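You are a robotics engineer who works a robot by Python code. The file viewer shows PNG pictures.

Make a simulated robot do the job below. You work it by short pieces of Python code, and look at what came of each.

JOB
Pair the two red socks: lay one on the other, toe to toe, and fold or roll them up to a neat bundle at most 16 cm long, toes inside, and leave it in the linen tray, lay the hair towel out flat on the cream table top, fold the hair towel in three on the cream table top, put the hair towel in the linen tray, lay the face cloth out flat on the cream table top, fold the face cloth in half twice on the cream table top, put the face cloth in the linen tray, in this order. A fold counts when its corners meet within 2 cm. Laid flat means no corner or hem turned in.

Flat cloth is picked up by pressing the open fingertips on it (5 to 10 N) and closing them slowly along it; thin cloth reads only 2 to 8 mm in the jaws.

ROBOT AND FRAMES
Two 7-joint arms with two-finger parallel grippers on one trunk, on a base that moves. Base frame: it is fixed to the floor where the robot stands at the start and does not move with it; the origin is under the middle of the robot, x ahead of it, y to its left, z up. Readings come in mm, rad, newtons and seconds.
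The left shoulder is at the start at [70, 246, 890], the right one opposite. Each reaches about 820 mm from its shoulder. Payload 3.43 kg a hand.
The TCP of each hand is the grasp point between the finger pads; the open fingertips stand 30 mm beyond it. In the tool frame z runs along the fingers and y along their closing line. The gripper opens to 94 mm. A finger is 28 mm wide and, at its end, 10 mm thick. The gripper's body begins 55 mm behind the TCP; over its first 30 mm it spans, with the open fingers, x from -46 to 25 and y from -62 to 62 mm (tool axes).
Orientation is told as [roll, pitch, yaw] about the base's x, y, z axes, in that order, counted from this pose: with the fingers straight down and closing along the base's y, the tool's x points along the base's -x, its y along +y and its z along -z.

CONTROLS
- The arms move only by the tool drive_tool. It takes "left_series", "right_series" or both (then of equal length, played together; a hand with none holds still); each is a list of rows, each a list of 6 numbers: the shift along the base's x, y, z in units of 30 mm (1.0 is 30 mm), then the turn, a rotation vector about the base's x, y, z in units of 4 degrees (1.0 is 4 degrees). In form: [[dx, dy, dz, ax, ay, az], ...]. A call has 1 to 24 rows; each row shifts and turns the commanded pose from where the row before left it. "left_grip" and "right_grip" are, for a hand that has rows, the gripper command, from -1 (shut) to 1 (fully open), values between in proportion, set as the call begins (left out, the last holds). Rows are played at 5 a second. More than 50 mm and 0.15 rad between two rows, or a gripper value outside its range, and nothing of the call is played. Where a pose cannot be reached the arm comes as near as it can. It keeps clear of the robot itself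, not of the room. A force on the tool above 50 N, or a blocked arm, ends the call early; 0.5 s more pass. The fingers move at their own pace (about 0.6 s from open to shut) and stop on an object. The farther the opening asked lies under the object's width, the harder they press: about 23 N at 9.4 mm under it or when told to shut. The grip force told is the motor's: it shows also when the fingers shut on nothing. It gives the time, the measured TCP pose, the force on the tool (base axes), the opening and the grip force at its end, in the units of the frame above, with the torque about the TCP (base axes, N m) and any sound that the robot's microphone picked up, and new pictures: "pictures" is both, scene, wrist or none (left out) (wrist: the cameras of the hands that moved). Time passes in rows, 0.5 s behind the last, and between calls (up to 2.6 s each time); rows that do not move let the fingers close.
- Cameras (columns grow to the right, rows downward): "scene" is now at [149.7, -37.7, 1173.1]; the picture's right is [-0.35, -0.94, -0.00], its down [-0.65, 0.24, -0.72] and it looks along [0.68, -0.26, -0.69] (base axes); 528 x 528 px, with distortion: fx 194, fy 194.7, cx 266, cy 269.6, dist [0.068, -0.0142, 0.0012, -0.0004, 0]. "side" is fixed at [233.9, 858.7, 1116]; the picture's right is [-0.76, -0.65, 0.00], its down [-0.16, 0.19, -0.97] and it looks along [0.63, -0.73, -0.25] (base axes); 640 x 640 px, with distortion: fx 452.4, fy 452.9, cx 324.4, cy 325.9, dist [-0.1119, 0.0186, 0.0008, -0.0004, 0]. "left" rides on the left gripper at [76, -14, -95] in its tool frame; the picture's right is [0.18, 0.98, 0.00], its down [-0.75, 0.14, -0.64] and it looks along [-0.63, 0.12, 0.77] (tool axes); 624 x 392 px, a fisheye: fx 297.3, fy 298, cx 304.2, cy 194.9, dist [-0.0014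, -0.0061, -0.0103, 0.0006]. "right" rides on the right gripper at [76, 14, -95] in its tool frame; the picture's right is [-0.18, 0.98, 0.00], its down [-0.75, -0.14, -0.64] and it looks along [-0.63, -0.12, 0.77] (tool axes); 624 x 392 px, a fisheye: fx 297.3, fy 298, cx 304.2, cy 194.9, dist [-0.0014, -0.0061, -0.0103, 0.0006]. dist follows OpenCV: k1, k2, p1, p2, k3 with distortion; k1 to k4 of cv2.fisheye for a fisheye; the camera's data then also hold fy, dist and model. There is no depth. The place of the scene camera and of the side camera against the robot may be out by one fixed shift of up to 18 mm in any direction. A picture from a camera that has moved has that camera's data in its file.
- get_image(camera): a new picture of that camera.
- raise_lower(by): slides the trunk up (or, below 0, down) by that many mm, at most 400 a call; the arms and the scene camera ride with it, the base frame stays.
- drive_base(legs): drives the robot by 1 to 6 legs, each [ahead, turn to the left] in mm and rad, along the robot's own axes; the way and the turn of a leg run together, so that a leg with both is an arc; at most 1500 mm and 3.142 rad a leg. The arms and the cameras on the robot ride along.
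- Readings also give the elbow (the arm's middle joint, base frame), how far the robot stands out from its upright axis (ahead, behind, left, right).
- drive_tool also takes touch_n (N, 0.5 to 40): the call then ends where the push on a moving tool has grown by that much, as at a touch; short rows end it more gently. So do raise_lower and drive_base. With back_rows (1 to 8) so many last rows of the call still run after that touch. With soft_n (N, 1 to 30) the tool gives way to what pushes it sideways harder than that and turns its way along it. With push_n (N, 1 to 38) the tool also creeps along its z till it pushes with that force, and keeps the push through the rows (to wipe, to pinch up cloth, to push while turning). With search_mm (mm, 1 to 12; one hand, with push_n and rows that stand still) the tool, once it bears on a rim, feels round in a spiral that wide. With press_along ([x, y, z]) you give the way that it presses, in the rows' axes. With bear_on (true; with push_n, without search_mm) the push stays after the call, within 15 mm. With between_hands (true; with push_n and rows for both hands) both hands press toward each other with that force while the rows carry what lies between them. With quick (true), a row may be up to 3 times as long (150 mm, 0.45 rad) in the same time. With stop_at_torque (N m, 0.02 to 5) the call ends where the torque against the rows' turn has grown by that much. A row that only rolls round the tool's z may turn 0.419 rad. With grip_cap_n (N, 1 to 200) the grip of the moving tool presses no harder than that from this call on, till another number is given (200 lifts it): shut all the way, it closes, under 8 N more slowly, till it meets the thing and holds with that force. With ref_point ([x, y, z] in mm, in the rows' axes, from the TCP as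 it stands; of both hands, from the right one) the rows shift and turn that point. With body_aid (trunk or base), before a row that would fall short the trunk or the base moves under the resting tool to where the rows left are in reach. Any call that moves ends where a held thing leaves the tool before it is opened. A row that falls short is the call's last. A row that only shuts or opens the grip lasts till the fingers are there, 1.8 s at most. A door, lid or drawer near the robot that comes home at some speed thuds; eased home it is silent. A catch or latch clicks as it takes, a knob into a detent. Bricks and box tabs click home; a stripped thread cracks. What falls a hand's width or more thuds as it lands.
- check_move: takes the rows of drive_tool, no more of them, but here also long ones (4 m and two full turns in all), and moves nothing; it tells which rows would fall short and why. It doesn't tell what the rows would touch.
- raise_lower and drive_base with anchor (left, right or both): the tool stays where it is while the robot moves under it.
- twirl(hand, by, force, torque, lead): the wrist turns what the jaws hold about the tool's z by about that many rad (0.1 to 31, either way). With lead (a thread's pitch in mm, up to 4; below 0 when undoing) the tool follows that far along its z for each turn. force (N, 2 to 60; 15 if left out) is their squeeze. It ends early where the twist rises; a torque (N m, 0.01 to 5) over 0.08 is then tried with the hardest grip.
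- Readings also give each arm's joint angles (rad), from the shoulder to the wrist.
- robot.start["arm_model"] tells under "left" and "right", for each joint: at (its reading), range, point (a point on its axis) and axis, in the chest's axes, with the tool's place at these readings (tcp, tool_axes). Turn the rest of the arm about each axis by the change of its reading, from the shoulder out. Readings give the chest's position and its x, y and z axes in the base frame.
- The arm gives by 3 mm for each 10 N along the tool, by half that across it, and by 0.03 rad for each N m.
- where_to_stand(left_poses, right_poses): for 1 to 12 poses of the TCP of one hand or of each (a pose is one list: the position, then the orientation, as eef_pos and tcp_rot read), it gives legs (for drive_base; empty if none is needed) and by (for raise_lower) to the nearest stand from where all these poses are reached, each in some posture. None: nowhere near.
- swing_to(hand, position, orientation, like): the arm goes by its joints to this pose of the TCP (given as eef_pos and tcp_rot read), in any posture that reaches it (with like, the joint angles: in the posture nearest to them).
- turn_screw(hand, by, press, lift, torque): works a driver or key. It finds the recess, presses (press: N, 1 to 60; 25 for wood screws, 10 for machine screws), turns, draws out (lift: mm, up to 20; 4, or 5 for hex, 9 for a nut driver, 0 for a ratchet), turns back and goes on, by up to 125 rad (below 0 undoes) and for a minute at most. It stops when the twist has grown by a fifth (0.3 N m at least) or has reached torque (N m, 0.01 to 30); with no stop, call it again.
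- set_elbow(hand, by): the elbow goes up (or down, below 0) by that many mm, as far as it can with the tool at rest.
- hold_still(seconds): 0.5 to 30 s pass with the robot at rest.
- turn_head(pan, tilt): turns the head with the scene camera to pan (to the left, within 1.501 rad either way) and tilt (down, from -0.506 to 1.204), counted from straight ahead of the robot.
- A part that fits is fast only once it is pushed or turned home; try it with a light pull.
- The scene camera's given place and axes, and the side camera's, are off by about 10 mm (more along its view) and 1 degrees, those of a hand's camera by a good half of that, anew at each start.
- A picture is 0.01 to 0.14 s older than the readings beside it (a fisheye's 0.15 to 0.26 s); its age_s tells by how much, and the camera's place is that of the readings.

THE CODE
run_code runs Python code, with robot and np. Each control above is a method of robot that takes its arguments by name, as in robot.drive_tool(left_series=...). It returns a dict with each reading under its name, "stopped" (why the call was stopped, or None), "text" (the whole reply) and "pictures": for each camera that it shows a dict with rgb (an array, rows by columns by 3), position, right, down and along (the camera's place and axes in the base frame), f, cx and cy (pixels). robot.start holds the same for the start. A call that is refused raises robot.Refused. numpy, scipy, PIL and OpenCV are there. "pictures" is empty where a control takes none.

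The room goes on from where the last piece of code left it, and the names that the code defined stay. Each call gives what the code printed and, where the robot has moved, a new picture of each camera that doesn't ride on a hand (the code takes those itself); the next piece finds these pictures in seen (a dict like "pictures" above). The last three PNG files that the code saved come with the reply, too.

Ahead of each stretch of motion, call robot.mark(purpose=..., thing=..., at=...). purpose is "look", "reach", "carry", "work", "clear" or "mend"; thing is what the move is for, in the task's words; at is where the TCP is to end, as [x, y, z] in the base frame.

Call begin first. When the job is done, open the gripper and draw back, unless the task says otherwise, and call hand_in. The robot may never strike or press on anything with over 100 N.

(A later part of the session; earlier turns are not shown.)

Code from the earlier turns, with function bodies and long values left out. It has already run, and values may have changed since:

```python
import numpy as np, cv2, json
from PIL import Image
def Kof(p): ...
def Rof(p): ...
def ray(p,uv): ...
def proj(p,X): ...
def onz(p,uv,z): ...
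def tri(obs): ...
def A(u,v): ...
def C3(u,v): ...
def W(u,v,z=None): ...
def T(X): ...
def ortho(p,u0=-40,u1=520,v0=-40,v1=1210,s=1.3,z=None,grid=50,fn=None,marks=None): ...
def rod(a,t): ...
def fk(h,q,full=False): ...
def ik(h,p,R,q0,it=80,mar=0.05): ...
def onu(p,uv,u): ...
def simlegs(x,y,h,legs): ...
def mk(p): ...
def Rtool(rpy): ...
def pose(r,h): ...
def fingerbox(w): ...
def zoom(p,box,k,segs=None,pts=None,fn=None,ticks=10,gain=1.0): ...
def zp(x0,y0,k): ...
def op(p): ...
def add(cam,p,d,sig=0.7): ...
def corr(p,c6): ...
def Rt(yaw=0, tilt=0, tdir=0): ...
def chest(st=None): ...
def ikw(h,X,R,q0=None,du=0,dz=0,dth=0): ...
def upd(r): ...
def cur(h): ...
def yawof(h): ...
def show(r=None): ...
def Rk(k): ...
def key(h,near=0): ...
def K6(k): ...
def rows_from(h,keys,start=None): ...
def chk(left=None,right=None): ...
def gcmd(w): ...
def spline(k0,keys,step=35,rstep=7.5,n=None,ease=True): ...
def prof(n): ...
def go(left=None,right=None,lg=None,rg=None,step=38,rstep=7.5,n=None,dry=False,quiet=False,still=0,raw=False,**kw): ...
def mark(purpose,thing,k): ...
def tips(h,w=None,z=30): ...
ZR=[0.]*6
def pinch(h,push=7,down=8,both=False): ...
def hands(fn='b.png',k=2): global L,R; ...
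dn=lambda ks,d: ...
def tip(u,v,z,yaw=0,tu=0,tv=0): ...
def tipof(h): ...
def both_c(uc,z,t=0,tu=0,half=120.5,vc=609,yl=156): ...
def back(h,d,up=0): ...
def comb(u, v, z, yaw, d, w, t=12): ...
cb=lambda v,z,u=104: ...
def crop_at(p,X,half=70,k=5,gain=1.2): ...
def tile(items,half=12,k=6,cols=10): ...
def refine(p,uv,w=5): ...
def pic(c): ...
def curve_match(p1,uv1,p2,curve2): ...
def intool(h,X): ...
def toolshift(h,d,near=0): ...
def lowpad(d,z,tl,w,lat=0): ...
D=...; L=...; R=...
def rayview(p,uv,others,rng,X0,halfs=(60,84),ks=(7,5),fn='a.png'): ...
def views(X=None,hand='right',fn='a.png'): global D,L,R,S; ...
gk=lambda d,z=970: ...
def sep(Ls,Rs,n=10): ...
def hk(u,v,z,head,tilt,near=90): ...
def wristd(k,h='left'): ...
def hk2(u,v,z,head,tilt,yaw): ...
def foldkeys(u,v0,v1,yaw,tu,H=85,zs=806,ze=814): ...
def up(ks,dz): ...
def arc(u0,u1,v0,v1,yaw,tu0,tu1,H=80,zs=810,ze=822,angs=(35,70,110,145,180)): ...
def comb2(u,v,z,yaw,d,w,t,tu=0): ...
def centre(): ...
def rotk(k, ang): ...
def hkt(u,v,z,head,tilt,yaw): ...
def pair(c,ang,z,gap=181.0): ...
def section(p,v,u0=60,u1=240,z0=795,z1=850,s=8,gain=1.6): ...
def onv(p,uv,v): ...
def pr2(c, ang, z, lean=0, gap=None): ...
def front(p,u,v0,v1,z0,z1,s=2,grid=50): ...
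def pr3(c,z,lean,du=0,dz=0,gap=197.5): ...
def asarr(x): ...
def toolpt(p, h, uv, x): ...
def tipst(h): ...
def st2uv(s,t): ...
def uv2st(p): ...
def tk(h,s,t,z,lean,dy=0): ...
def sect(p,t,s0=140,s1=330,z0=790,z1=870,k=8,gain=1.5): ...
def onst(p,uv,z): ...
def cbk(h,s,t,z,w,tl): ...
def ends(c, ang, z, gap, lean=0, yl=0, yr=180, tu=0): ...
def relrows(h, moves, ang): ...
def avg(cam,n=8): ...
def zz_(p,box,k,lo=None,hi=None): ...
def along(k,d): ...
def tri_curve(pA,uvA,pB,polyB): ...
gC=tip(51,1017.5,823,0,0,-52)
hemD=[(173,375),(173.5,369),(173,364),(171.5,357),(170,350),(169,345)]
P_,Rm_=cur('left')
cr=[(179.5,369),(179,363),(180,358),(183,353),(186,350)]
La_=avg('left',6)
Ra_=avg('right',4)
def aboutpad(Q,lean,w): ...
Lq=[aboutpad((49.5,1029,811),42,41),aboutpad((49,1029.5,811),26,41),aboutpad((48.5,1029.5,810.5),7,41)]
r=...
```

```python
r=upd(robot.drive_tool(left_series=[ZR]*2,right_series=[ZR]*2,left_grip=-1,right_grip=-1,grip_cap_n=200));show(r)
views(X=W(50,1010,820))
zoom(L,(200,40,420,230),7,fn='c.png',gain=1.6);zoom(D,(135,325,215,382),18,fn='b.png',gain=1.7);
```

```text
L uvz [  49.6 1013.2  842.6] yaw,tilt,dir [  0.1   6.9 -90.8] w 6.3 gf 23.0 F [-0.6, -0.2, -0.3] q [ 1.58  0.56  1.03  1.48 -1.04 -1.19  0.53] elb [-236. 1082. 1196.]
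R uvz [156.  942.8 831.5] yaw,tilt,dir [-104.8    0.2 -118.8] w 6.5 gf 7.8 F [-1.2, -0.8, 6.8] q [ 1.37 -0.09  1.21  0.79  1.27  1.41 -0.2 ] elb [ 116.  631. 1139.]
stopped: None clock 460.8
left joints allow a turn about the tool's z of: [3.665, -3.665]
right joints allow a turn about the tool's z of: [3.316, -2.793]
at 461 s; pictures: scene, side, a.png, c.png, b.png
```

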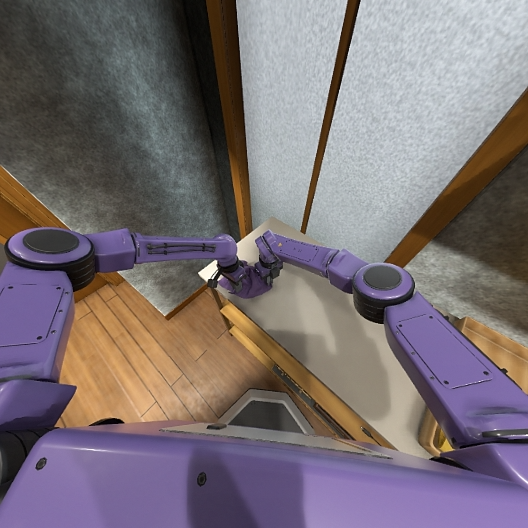

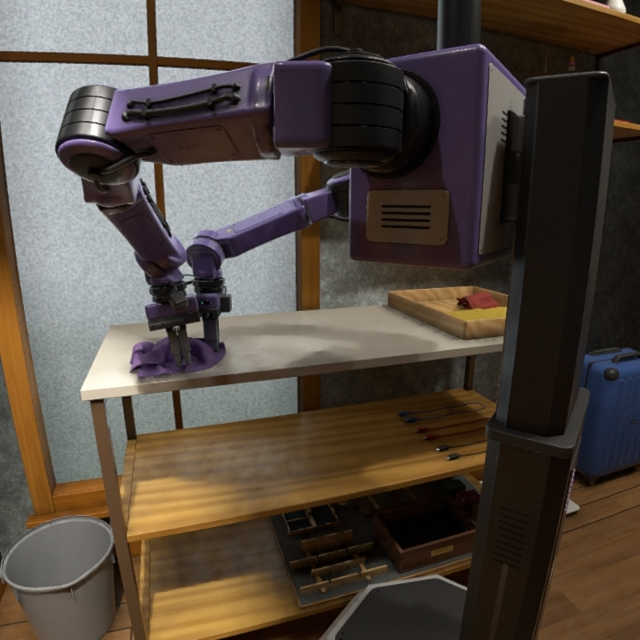

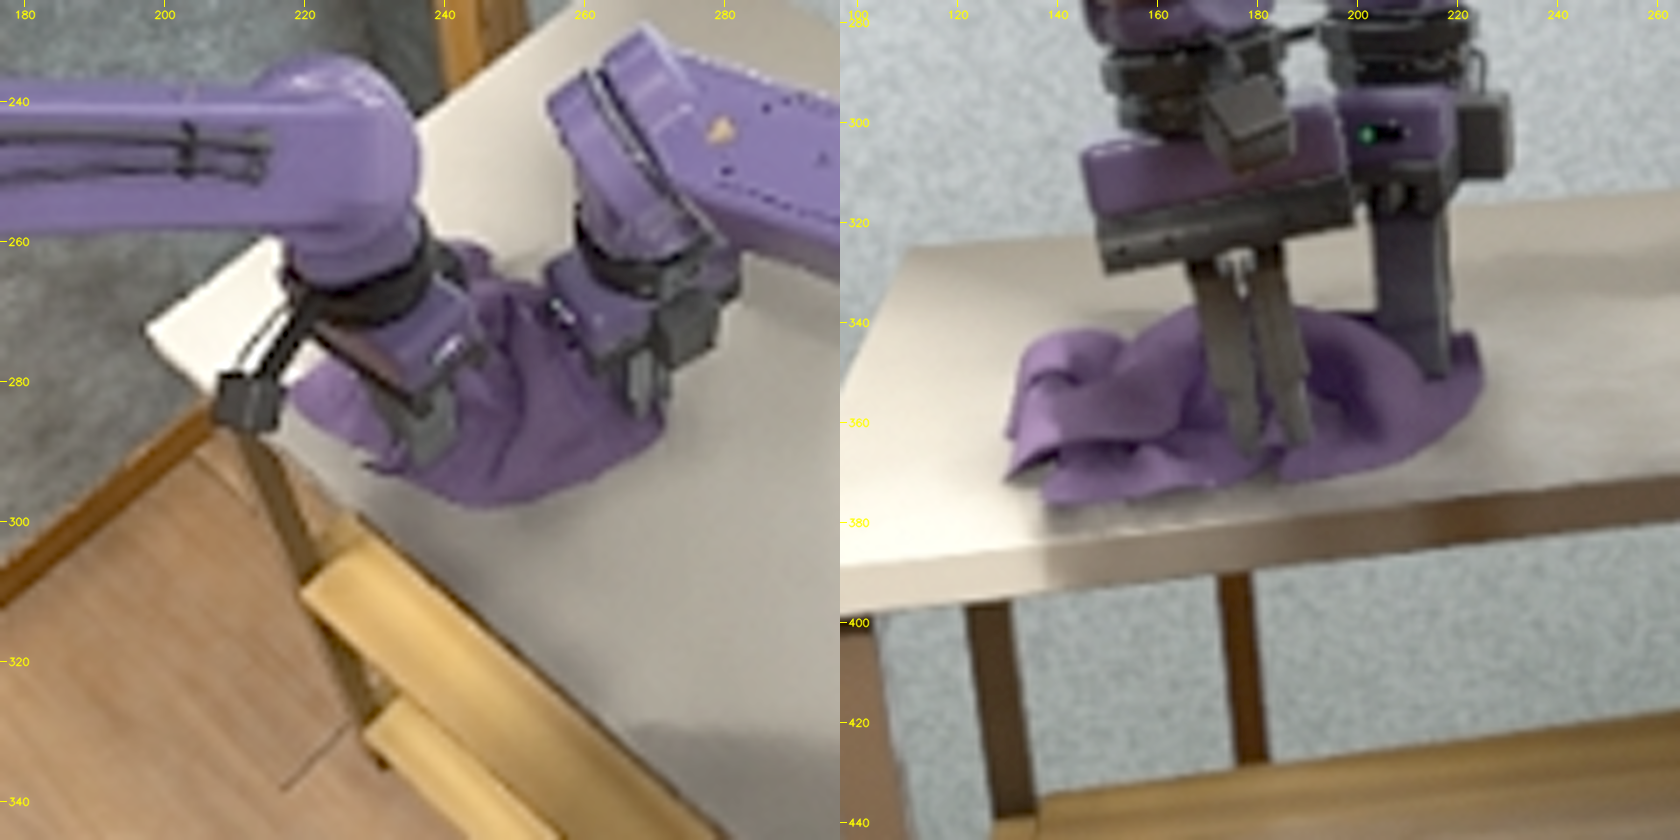

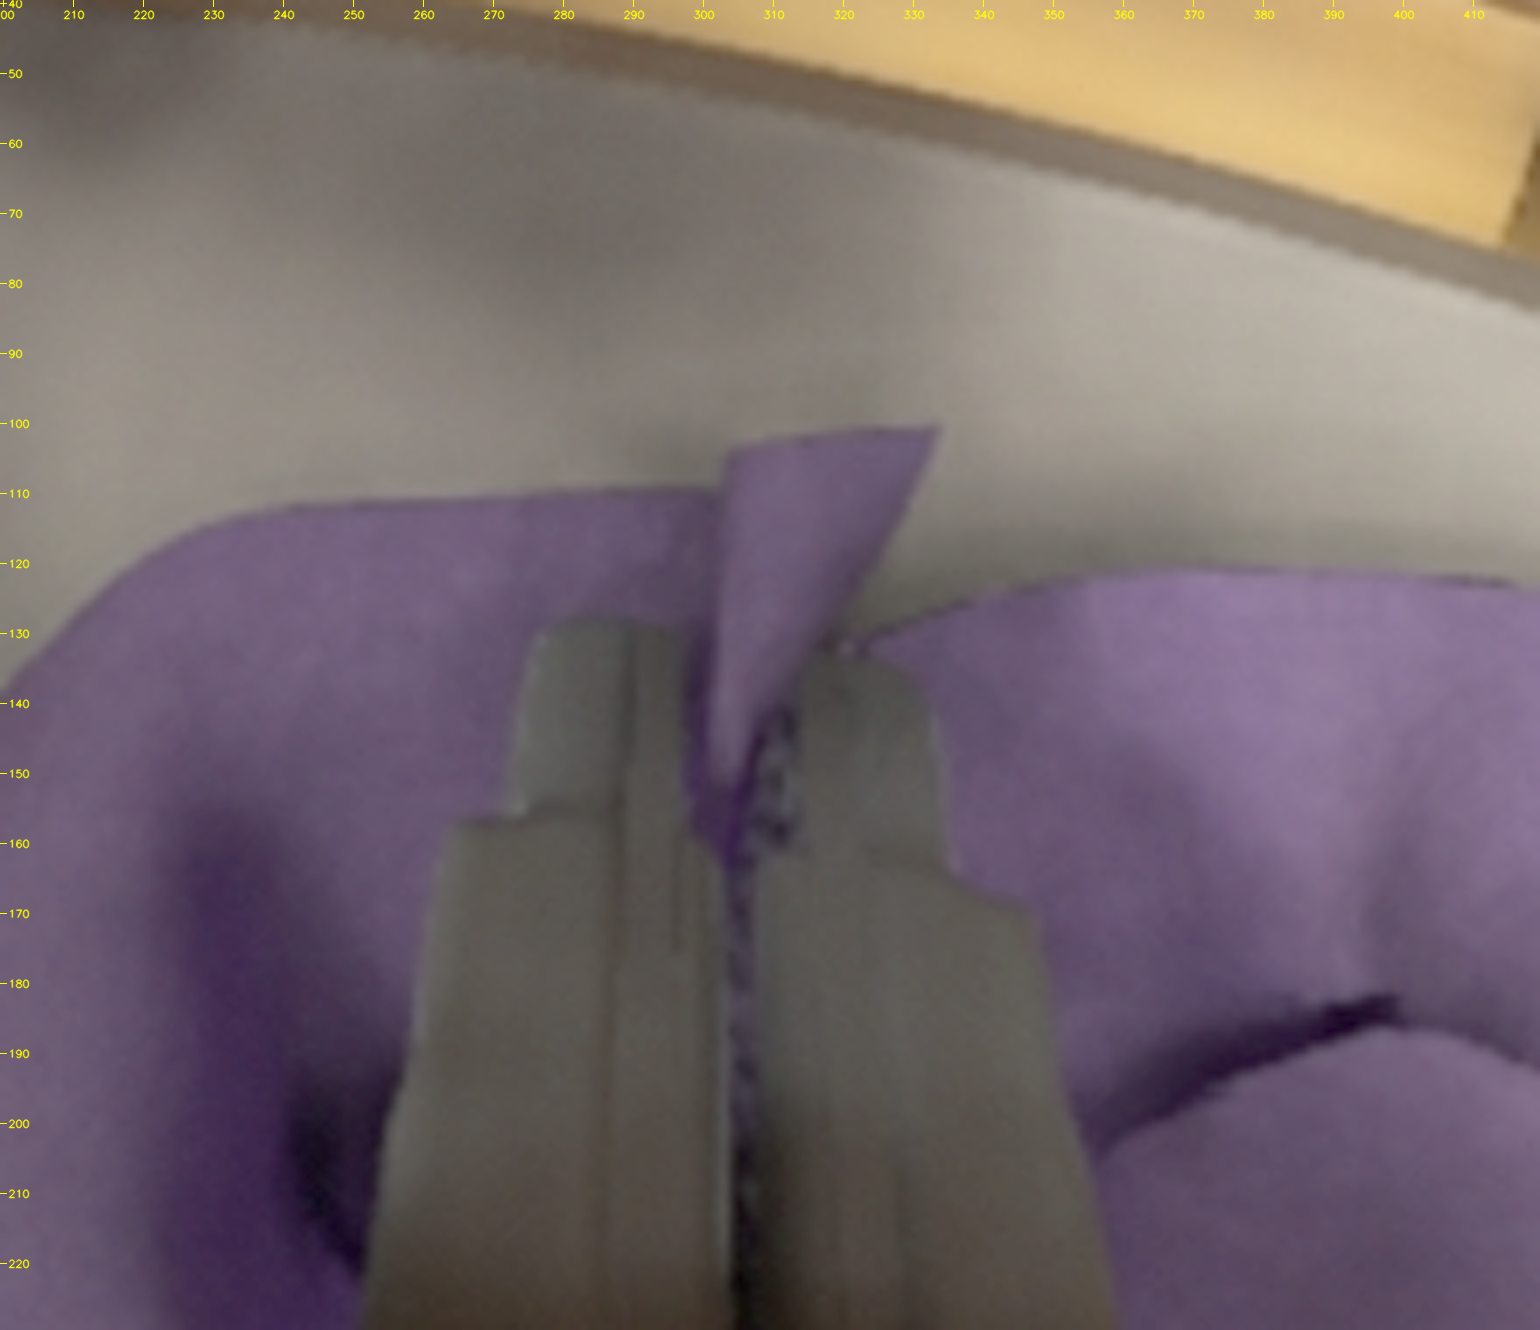

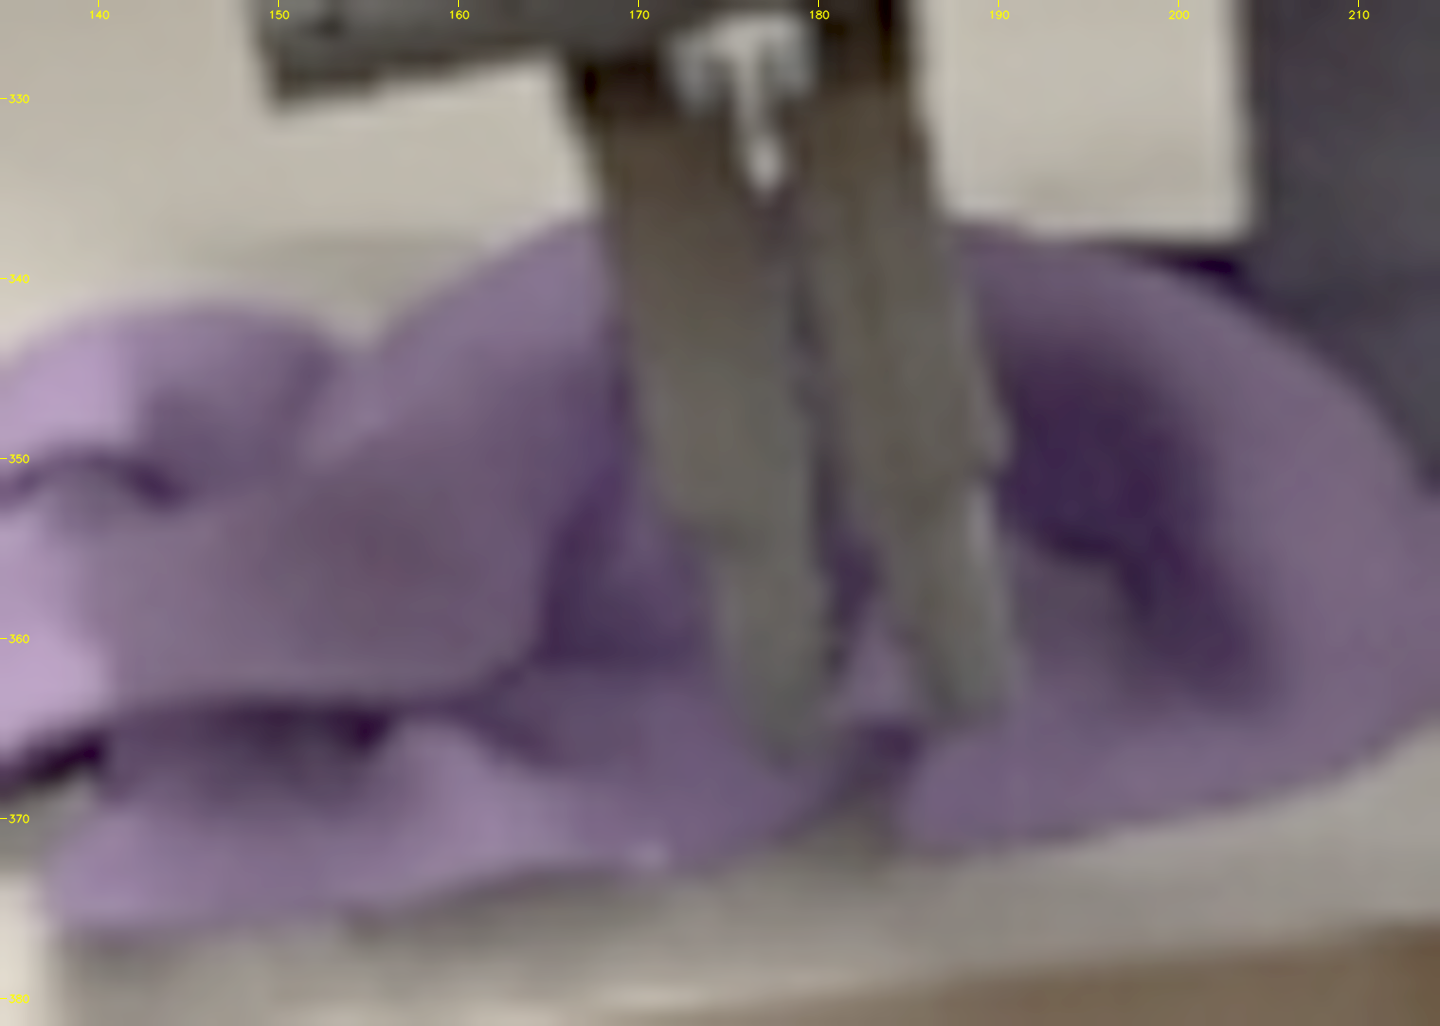

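```python
Lq=[tip(50,1010,835,0,0,-7),tip(52,1008,872,0,0,-9)]
Rq=[tip(154,940,825,253),tip(140,905,868,232)]
r=go(left=Lq,right=Rq,dry=True,step=20)
if 'every row' in r['text']:
    mark('carry','face cloth',Lq[-1])
    r=go(left=Lq,right=Rq,step=20,rstep=6)
    views(X=W(80,990,850));hands('b.png')
    zoom(D,(120,290,260,385),11,fn='c.png',gain=1.5);
```

```text
6 rows: every row is in reach
L uvz [  50.7 1011.5  900.6] yaw,tilt,dir [ -0.4   8.9 -91.9] w 6.3 gf 23.1 F [0.5, 0.5, 0.4] q [ 1.71  0.6   1.04  1.55 -0.9  -1.29  0.54] elb [-250. 1091. 1227.]
R uvz [141.  905.3 893.7] yaw,tilt,dir [-128.     0.5   78.6] w 6.3 gf 8.0 F [-0.4, -0.4, 0.6] q [1.53 0.15 1.25 1.26 1.21 1.47 0.4 ] elb [ 165.  582. 1189.]
stopped: None clock 462.6
left joints allow a turn about the tool's z of: [3.665, -3.665]
right joints allow a turn about the tool's z of: [3.491, -3.316]
at 463 s; pictures: scene, side, a.png, b.png, c.png
```

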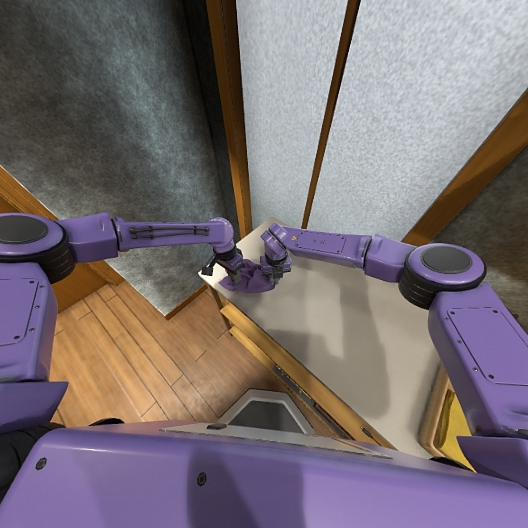

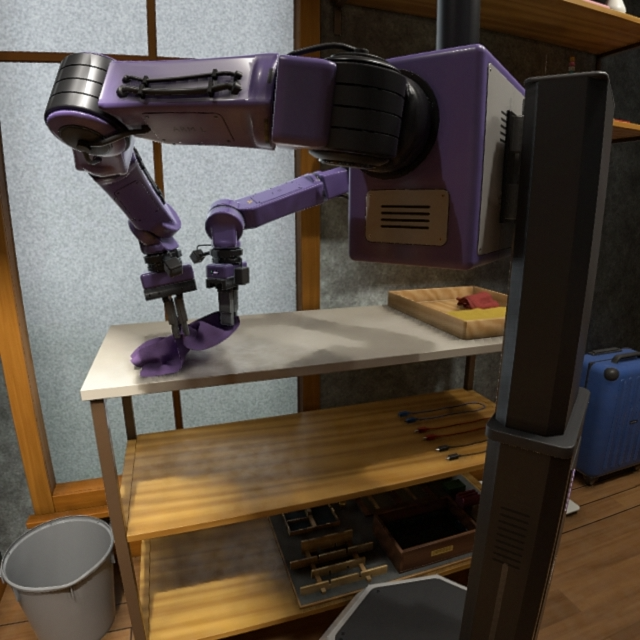

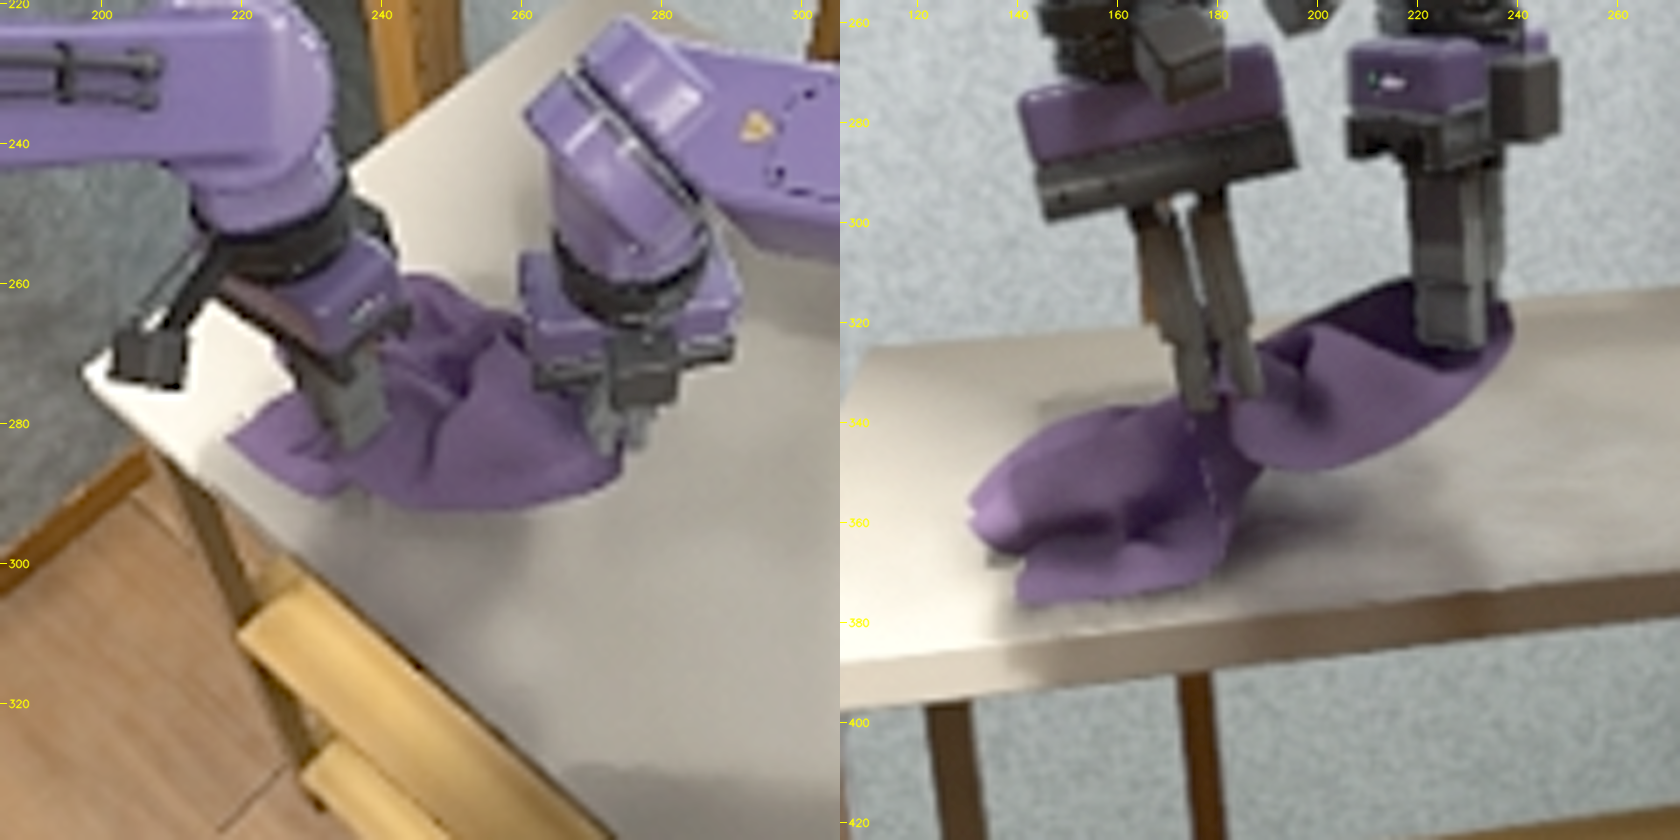

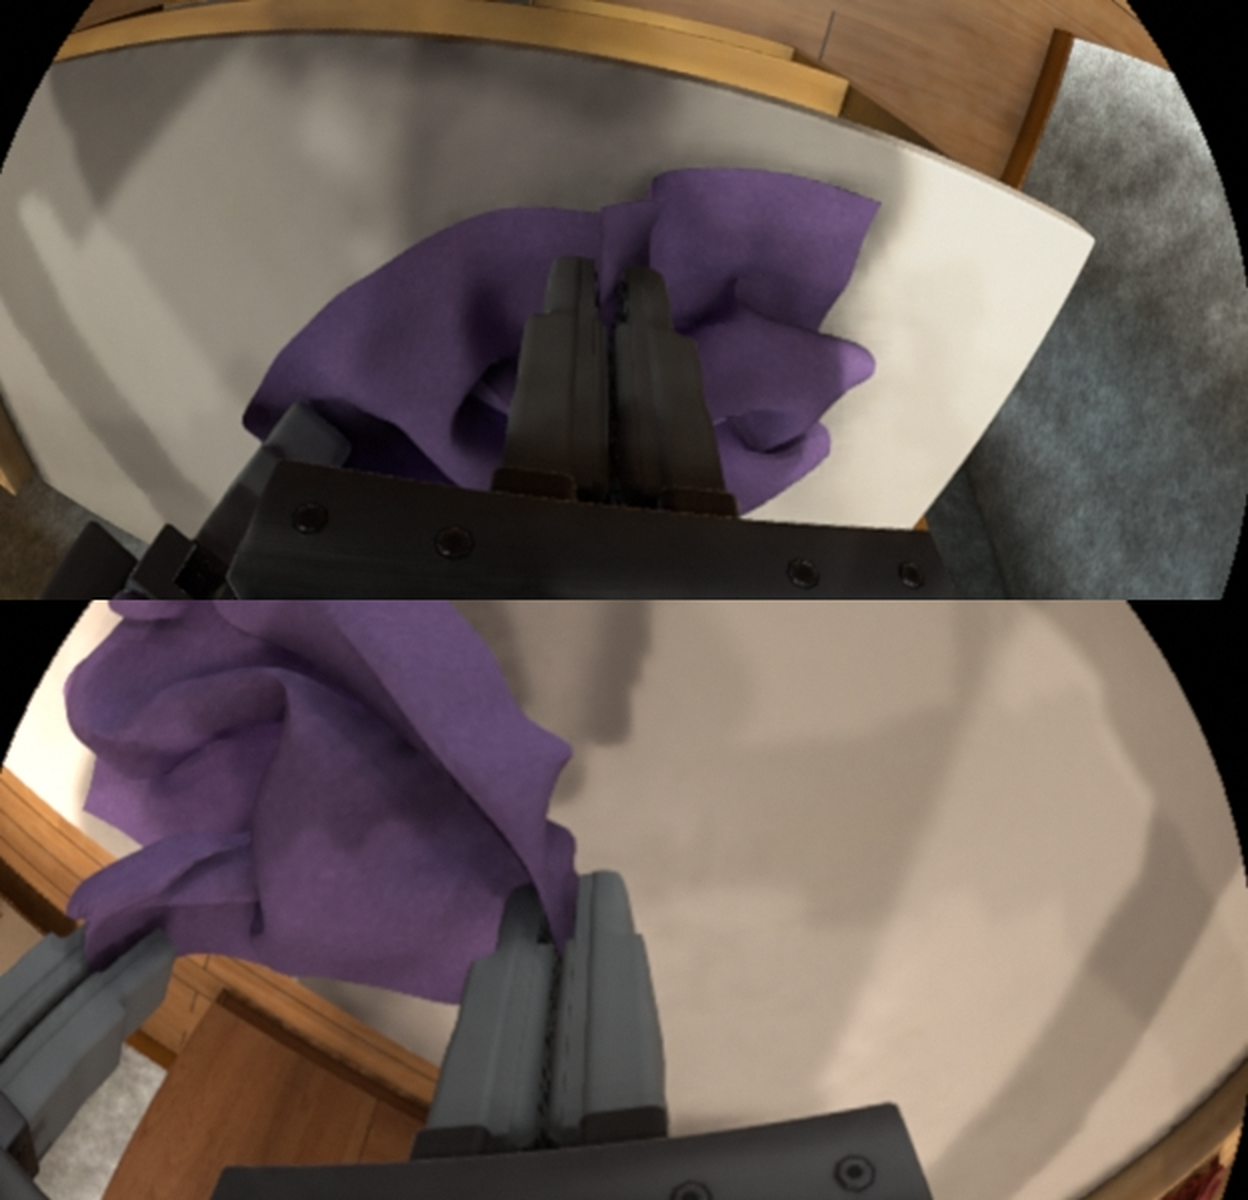

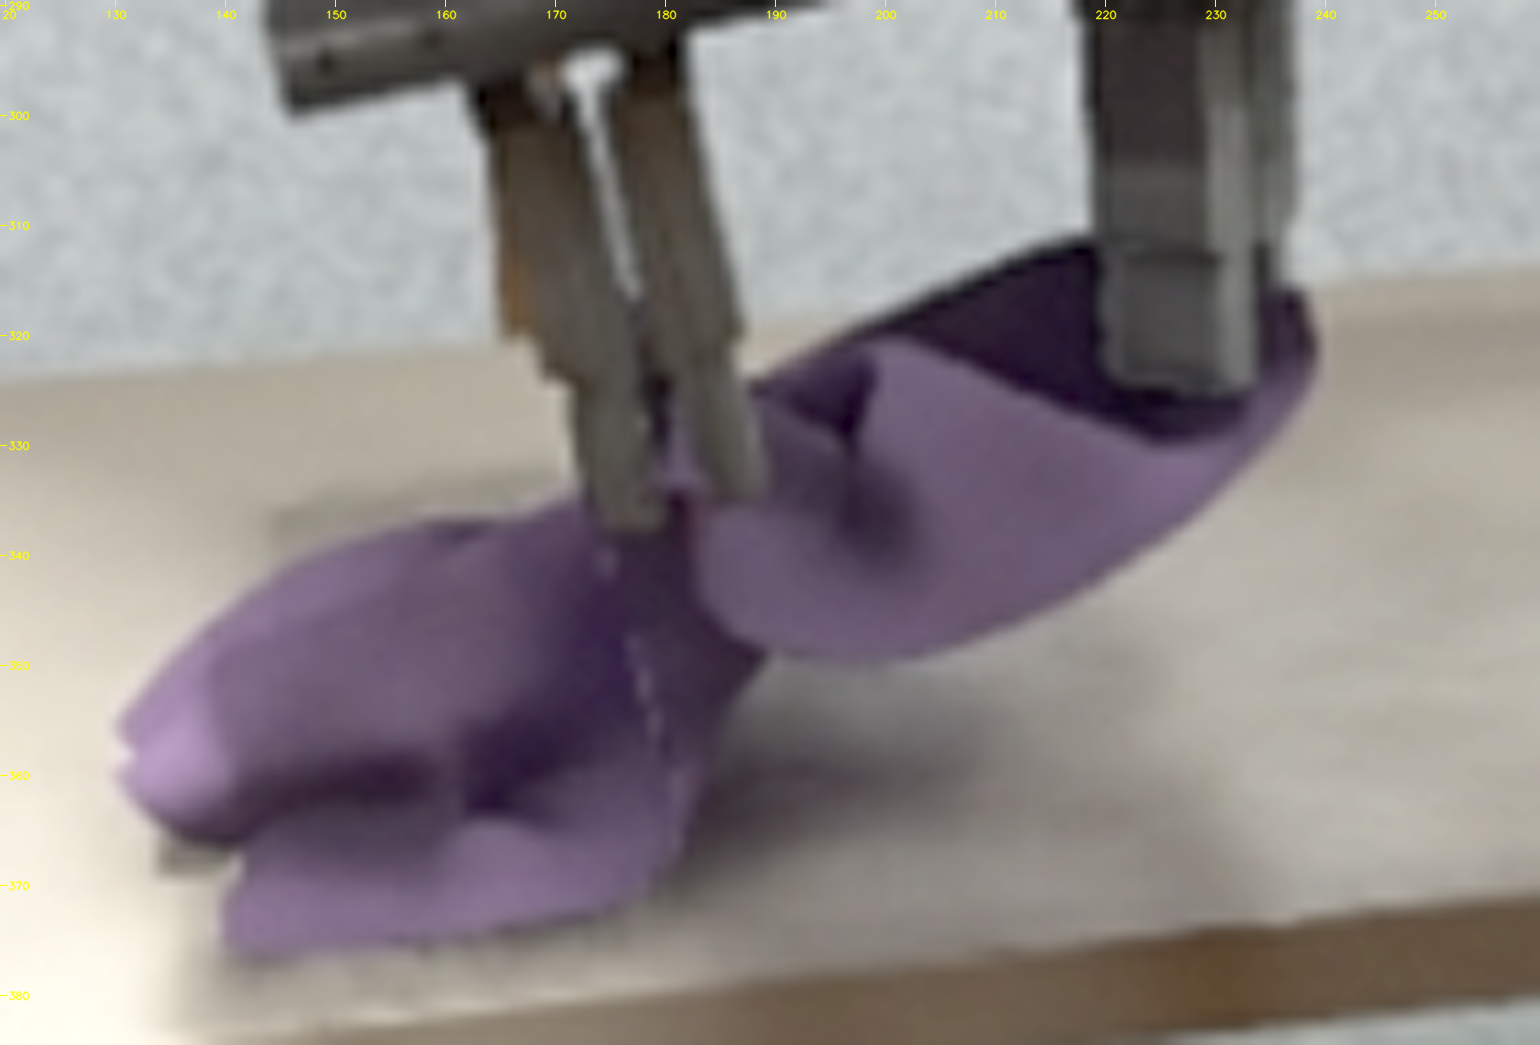

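```python
Ra_=avg('right',6);La_=avg('left',6)
Image.fromarray(zz_(Ra_,(0,90,150,220),11,15,140)).save('a.png')
Image.fromarray(zz_(La_,(220,75,400,260),7,5,110)).save('b.png')
P_,Rm_=cur('left')
for x_ in (-14,14):
    for y_ in (-3,3): print(x_,y_,proj(R,P_+Rm_@[x_,y_,31]).round(0),proj(R,P_+Rm_@[x_,y_,10]).round(0))
```

```text
-14 -3 [[ 77. 163.]] [[ 54. 181.]]
-14 3 [[ 71. 157.]] [[ 48. 175.]]
14 -3 [[ 71. 191.]] [[ 51. 209.]]
14 3 [[ 65. 185.]] [[ 45. 203.]]
at 463 s; pictures: a.png, b.png
```

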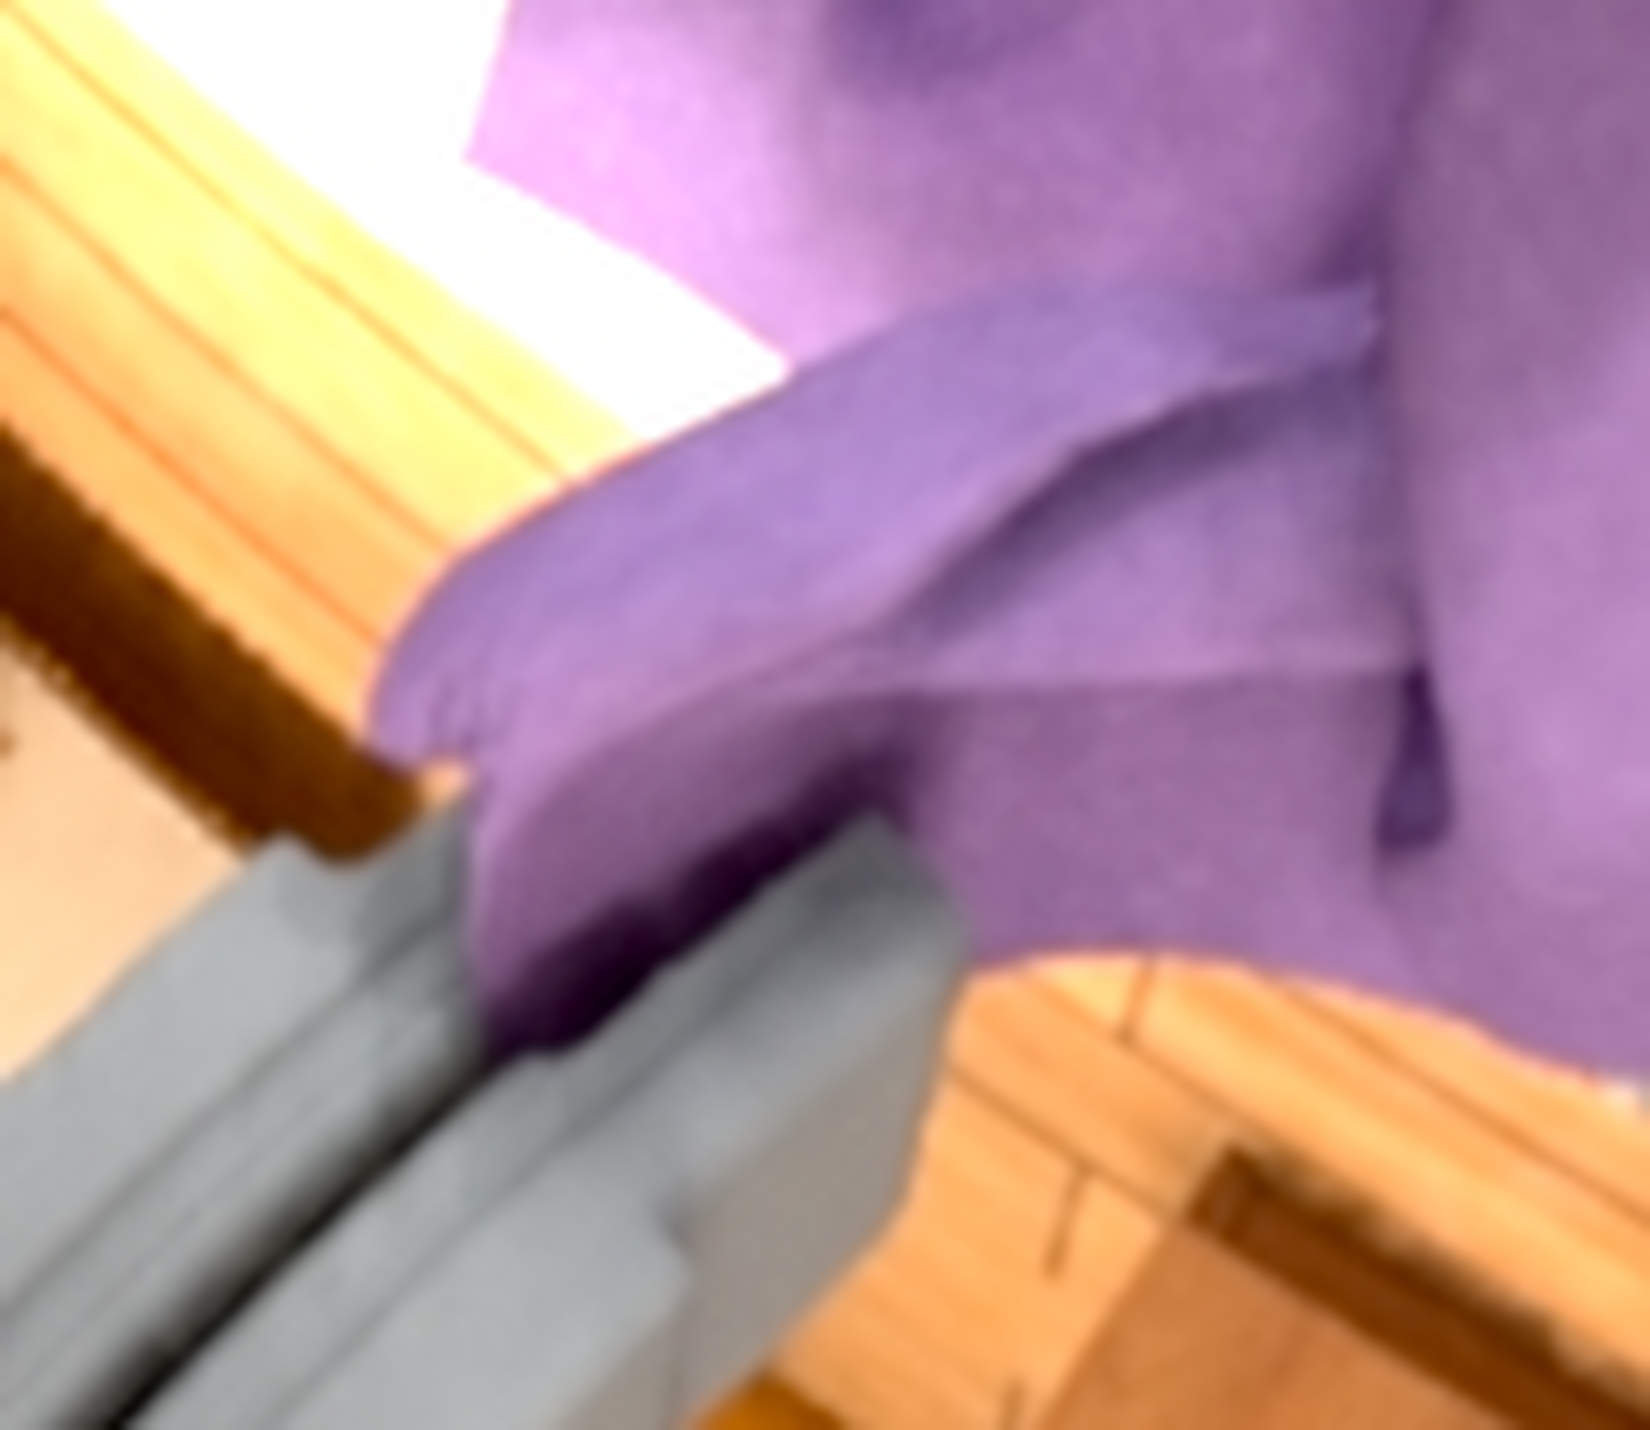

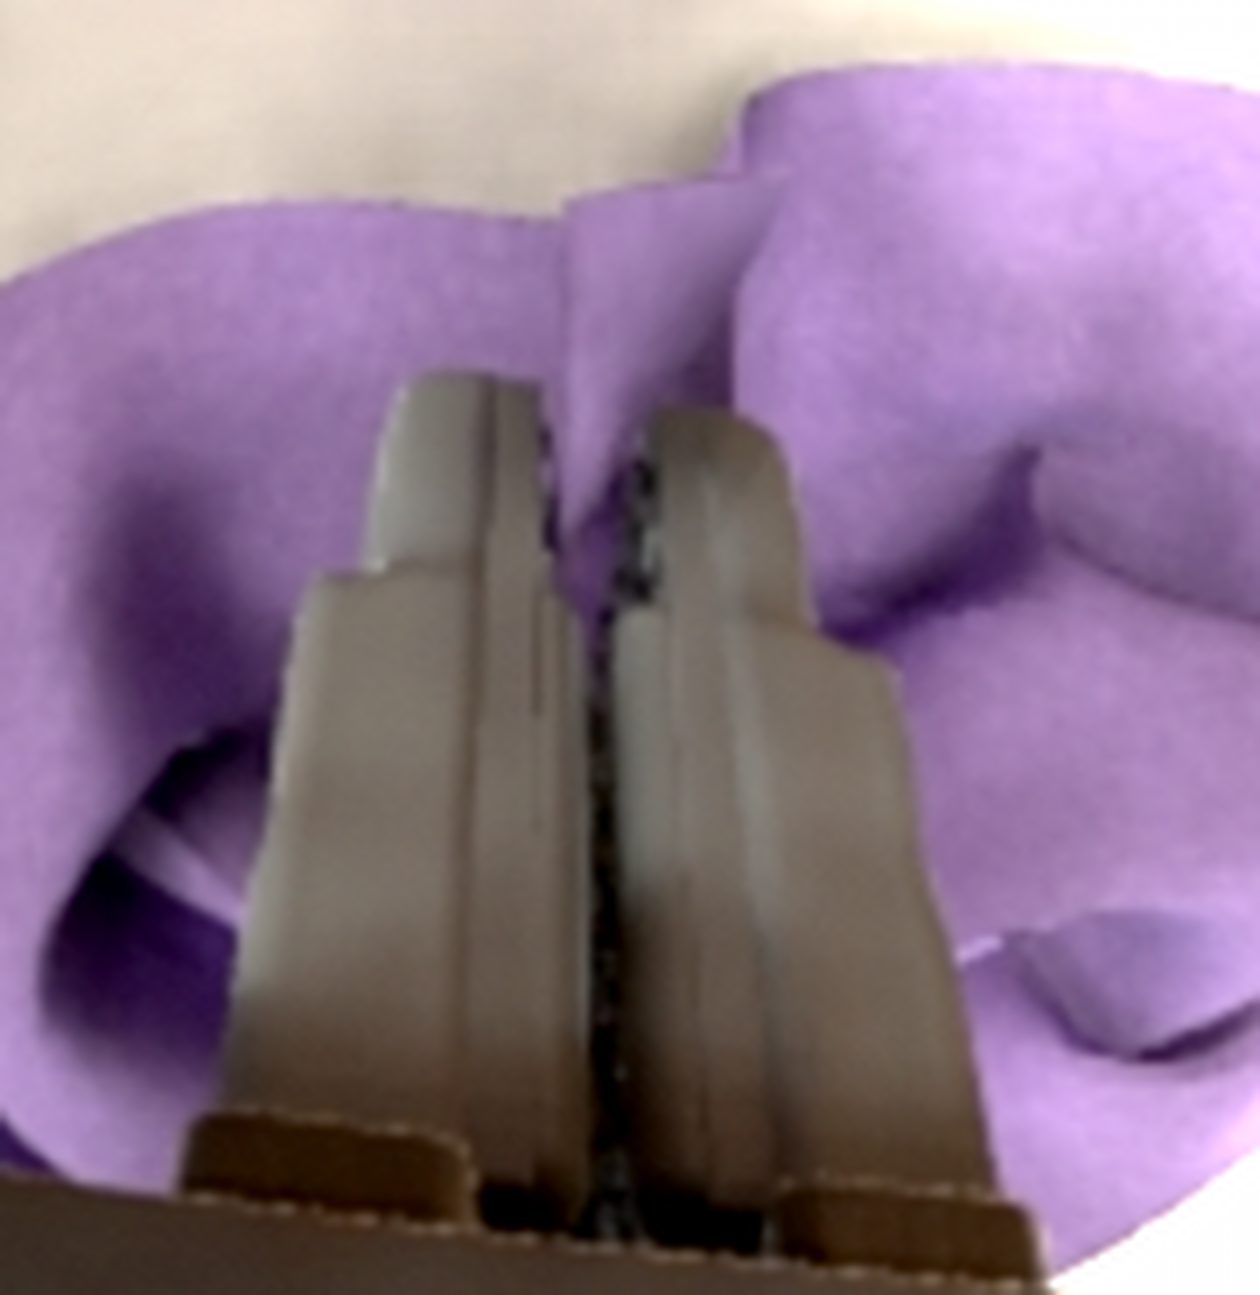

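```python
import inspect
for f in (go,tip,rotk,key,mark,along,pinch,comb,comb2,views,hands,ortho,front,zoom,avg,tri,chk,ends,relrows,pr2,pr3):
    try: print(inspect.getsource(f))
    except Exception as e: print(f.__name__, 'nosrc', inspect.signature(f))
print(key('left'),key('right',232))
```

```text
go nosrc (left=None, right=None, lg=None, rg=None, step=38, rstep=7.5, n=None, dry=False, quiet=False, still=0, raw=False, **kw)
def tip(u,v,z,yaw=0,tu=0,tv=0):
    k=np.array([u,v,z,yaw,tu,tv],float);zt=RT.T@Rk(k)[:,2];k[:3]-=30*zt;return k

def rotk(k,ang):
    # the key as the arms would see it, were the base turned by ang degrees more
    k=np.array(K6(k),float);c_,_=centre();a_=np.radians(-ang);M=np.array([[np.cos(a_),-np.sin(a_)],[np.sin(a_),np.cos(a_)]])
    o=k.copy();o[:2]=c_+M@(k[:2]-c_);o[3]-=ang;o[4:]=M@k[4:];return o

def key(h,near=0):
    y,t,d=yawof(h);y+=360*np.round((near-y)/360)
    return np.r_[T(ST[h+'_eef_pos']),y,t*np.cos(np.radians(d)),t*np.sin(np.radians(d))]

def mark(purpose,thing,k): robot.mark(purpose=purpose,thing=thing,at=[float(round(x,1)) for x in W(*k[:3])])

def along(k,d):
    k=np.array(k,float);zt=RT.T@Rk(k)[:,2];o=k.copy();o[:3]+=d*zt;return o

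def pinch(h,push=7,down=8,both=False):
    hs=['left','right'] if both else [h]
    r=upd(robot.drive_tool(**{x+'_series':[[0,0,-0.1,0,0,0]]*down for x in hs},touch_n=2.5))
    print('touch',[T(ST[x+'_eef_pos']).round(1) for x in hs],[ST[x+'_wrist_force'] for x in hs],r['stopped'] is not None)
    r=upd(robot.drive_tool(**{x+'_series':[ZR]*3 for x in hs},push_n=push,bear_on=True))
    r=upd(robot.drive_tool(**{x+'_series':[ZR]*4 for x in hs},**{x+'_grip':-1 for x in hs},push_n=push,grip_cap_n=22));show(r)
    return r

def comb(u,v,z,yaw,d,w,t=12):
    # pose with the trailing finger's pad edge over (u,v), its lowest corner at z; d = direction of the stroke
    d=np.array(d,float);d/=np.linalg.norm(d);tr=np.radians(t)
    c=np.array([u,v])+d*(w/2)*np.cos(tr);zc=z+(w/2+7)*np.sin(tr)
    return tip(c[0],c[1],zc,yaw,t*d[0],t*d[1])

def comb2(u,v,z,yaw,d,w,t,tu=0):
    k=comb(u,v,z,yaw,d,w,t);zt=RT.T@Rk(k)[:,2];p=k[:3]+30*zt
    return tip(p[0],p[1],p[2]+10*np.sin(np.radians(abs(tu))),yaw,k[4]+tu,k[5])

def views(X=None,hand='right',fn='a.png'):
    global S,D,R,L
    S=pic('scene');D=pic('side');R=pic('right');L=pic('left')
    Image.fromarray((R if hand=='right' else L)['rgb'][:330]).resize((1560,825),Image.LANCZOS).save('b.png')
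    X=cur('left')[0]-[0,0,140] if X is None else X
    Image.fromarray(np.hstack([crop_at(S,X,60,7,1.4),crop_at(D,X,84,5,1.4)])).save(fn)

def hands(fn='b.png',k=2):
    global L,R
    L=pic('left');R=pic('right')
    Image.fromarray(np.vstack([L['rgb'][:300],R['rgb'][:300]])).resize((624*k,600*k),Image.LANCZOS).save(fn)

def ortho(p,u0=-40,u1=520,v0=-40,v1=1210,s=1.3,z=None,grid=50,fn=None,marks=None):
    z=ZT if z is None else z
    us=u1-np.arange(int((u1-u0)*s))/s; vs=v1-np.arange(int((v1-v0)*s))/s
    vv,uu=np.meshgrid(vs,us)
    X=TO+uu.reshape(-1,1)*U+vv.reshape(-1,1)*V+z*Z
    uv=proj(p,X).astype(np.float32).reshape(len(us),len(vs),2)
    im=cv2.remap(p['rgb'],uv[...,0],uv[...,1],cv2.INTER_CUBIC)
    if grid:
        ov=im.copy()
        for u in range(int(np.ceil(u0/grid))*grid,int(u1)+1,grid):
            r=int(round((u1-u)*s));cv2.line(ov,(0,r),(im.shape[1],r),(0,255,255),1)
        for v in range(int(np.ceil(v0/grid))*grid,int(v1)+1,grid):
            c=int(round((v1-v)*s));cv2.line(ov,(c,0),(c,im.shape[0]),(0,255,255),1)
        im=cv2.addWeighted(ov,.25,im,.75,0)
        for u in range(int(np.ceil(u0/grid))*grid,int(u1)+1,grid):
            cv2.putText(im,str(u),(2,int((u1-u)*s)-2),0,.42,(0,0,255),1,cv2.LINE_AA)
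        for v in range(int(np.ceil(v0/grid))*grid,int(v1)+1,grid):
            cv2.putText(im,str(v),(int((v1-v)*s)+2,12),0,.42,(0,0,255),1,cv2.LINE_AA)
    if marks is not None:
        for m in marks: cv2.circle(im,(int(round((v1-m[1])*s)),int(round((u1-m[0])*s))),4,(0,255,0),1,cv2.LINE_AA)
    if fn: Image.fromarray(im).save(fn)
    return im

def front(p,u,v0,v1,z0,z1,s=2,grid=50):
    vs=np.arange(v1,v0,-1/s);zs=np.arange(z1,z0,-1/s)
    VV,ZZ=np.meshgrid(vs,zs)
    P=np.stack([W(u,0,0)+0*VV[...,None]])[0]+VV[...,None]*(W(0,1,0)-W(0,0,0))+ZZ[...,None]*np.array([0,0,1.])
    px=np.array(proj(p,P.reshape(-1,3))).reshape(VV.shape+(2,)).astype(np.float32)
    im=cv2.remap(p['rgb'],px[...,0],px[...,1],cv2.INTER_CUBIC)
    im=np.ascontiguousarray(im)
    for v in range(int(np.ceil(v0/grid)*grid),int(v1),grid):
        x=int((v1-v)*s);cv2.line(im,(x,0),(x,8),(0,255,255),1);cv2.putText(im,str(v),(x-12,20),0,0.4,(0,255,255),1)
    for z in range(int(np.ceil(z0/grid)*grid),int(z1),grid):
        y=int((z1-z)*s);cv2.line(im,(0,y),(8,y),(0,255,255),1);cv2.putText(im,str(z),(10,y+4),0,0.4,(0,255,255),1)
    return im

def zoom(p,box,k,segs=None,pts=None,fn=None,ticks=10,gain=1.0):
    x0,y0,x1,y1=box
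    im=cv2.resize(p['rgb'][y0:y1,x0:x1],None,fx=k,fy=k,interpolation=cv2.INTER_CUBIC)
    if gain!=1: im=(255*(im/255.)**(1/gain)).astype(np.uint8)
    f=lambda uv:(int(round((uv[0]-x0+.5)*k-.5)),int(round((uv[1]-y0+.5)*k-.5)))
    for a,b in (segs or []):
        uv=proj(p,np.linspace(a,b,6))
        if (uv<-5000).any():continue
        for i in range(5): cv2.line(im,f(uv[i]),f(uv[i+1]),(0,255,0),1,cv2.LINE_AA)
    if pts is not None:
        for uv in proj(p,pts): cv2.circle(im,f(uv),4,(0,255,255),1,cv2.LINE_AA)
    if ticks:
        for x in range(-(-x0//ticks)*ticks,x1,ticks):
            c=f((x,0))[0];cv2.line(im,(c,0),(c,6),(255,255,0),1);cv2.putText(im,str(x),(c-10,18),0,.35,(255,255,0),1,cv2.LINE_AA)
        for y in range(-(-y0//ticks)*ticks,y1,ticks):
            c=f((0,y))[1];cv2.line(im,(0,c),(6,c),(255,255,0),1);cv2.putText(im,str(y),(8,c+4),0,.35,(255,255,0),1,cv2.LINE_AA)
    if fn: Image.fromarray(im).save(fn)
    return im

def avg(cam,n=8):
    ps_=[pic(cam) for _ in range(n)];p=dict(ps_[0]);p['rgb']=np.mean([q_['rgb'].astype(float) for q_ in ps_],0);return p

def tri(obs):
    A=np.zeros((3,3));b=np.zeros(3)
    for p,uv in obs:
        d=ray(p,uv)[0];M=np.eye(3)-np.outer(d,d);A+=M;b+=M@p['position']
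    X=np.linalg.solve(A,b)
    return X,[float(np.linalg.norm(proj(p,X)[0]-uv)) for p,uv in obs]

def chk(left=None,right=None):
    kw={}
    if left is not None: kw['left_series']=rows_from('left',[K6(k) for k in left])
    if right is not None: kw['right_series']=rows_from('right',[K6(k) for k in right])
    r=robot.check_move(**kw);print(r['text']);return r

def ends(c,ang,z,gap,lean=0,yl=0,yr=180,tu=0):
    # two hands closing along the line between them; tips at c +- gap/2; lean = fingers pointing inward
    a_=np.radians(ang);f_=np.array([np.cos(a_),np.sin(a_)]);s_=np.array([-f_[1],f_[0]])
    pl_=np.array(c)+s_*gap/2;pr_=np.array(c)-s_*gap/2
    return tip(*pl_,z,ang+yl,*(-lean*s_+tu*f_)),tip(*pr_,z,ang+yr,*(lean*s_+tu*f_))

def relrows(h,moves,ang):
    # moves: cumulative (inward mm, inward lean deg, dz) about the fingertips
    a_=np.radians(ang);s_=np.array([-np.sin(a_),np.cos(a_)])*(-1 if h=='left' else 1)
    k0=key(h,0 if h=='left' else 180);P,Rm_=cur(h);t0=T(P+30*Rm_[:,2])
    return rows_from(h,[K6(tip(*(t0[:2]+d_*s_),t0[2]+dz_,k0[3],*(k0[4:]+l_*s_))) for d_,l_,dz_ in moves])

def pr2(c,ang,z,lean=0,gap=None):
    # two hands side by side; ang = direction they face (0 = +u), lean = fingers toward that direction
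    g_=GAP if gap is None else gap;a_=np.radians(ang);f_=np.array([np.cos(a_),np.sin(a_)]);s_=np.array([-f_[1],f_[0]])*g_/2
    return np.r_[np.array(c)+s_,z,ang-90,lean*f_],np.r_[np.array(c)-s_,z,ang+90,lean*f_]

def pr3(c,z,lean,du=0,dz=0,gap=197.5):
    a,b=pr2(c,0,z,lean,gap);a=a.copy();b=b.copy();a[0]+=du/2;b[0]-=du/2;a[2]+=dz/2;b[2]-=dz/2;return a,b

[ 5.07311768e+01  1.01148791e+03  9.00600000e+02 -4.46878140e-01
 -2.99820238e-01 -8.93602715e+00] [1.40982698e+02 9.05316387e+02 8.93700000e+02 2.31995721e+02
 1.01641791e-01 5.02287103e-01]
at 463 s; pictures: none, as the robot has not moved
```

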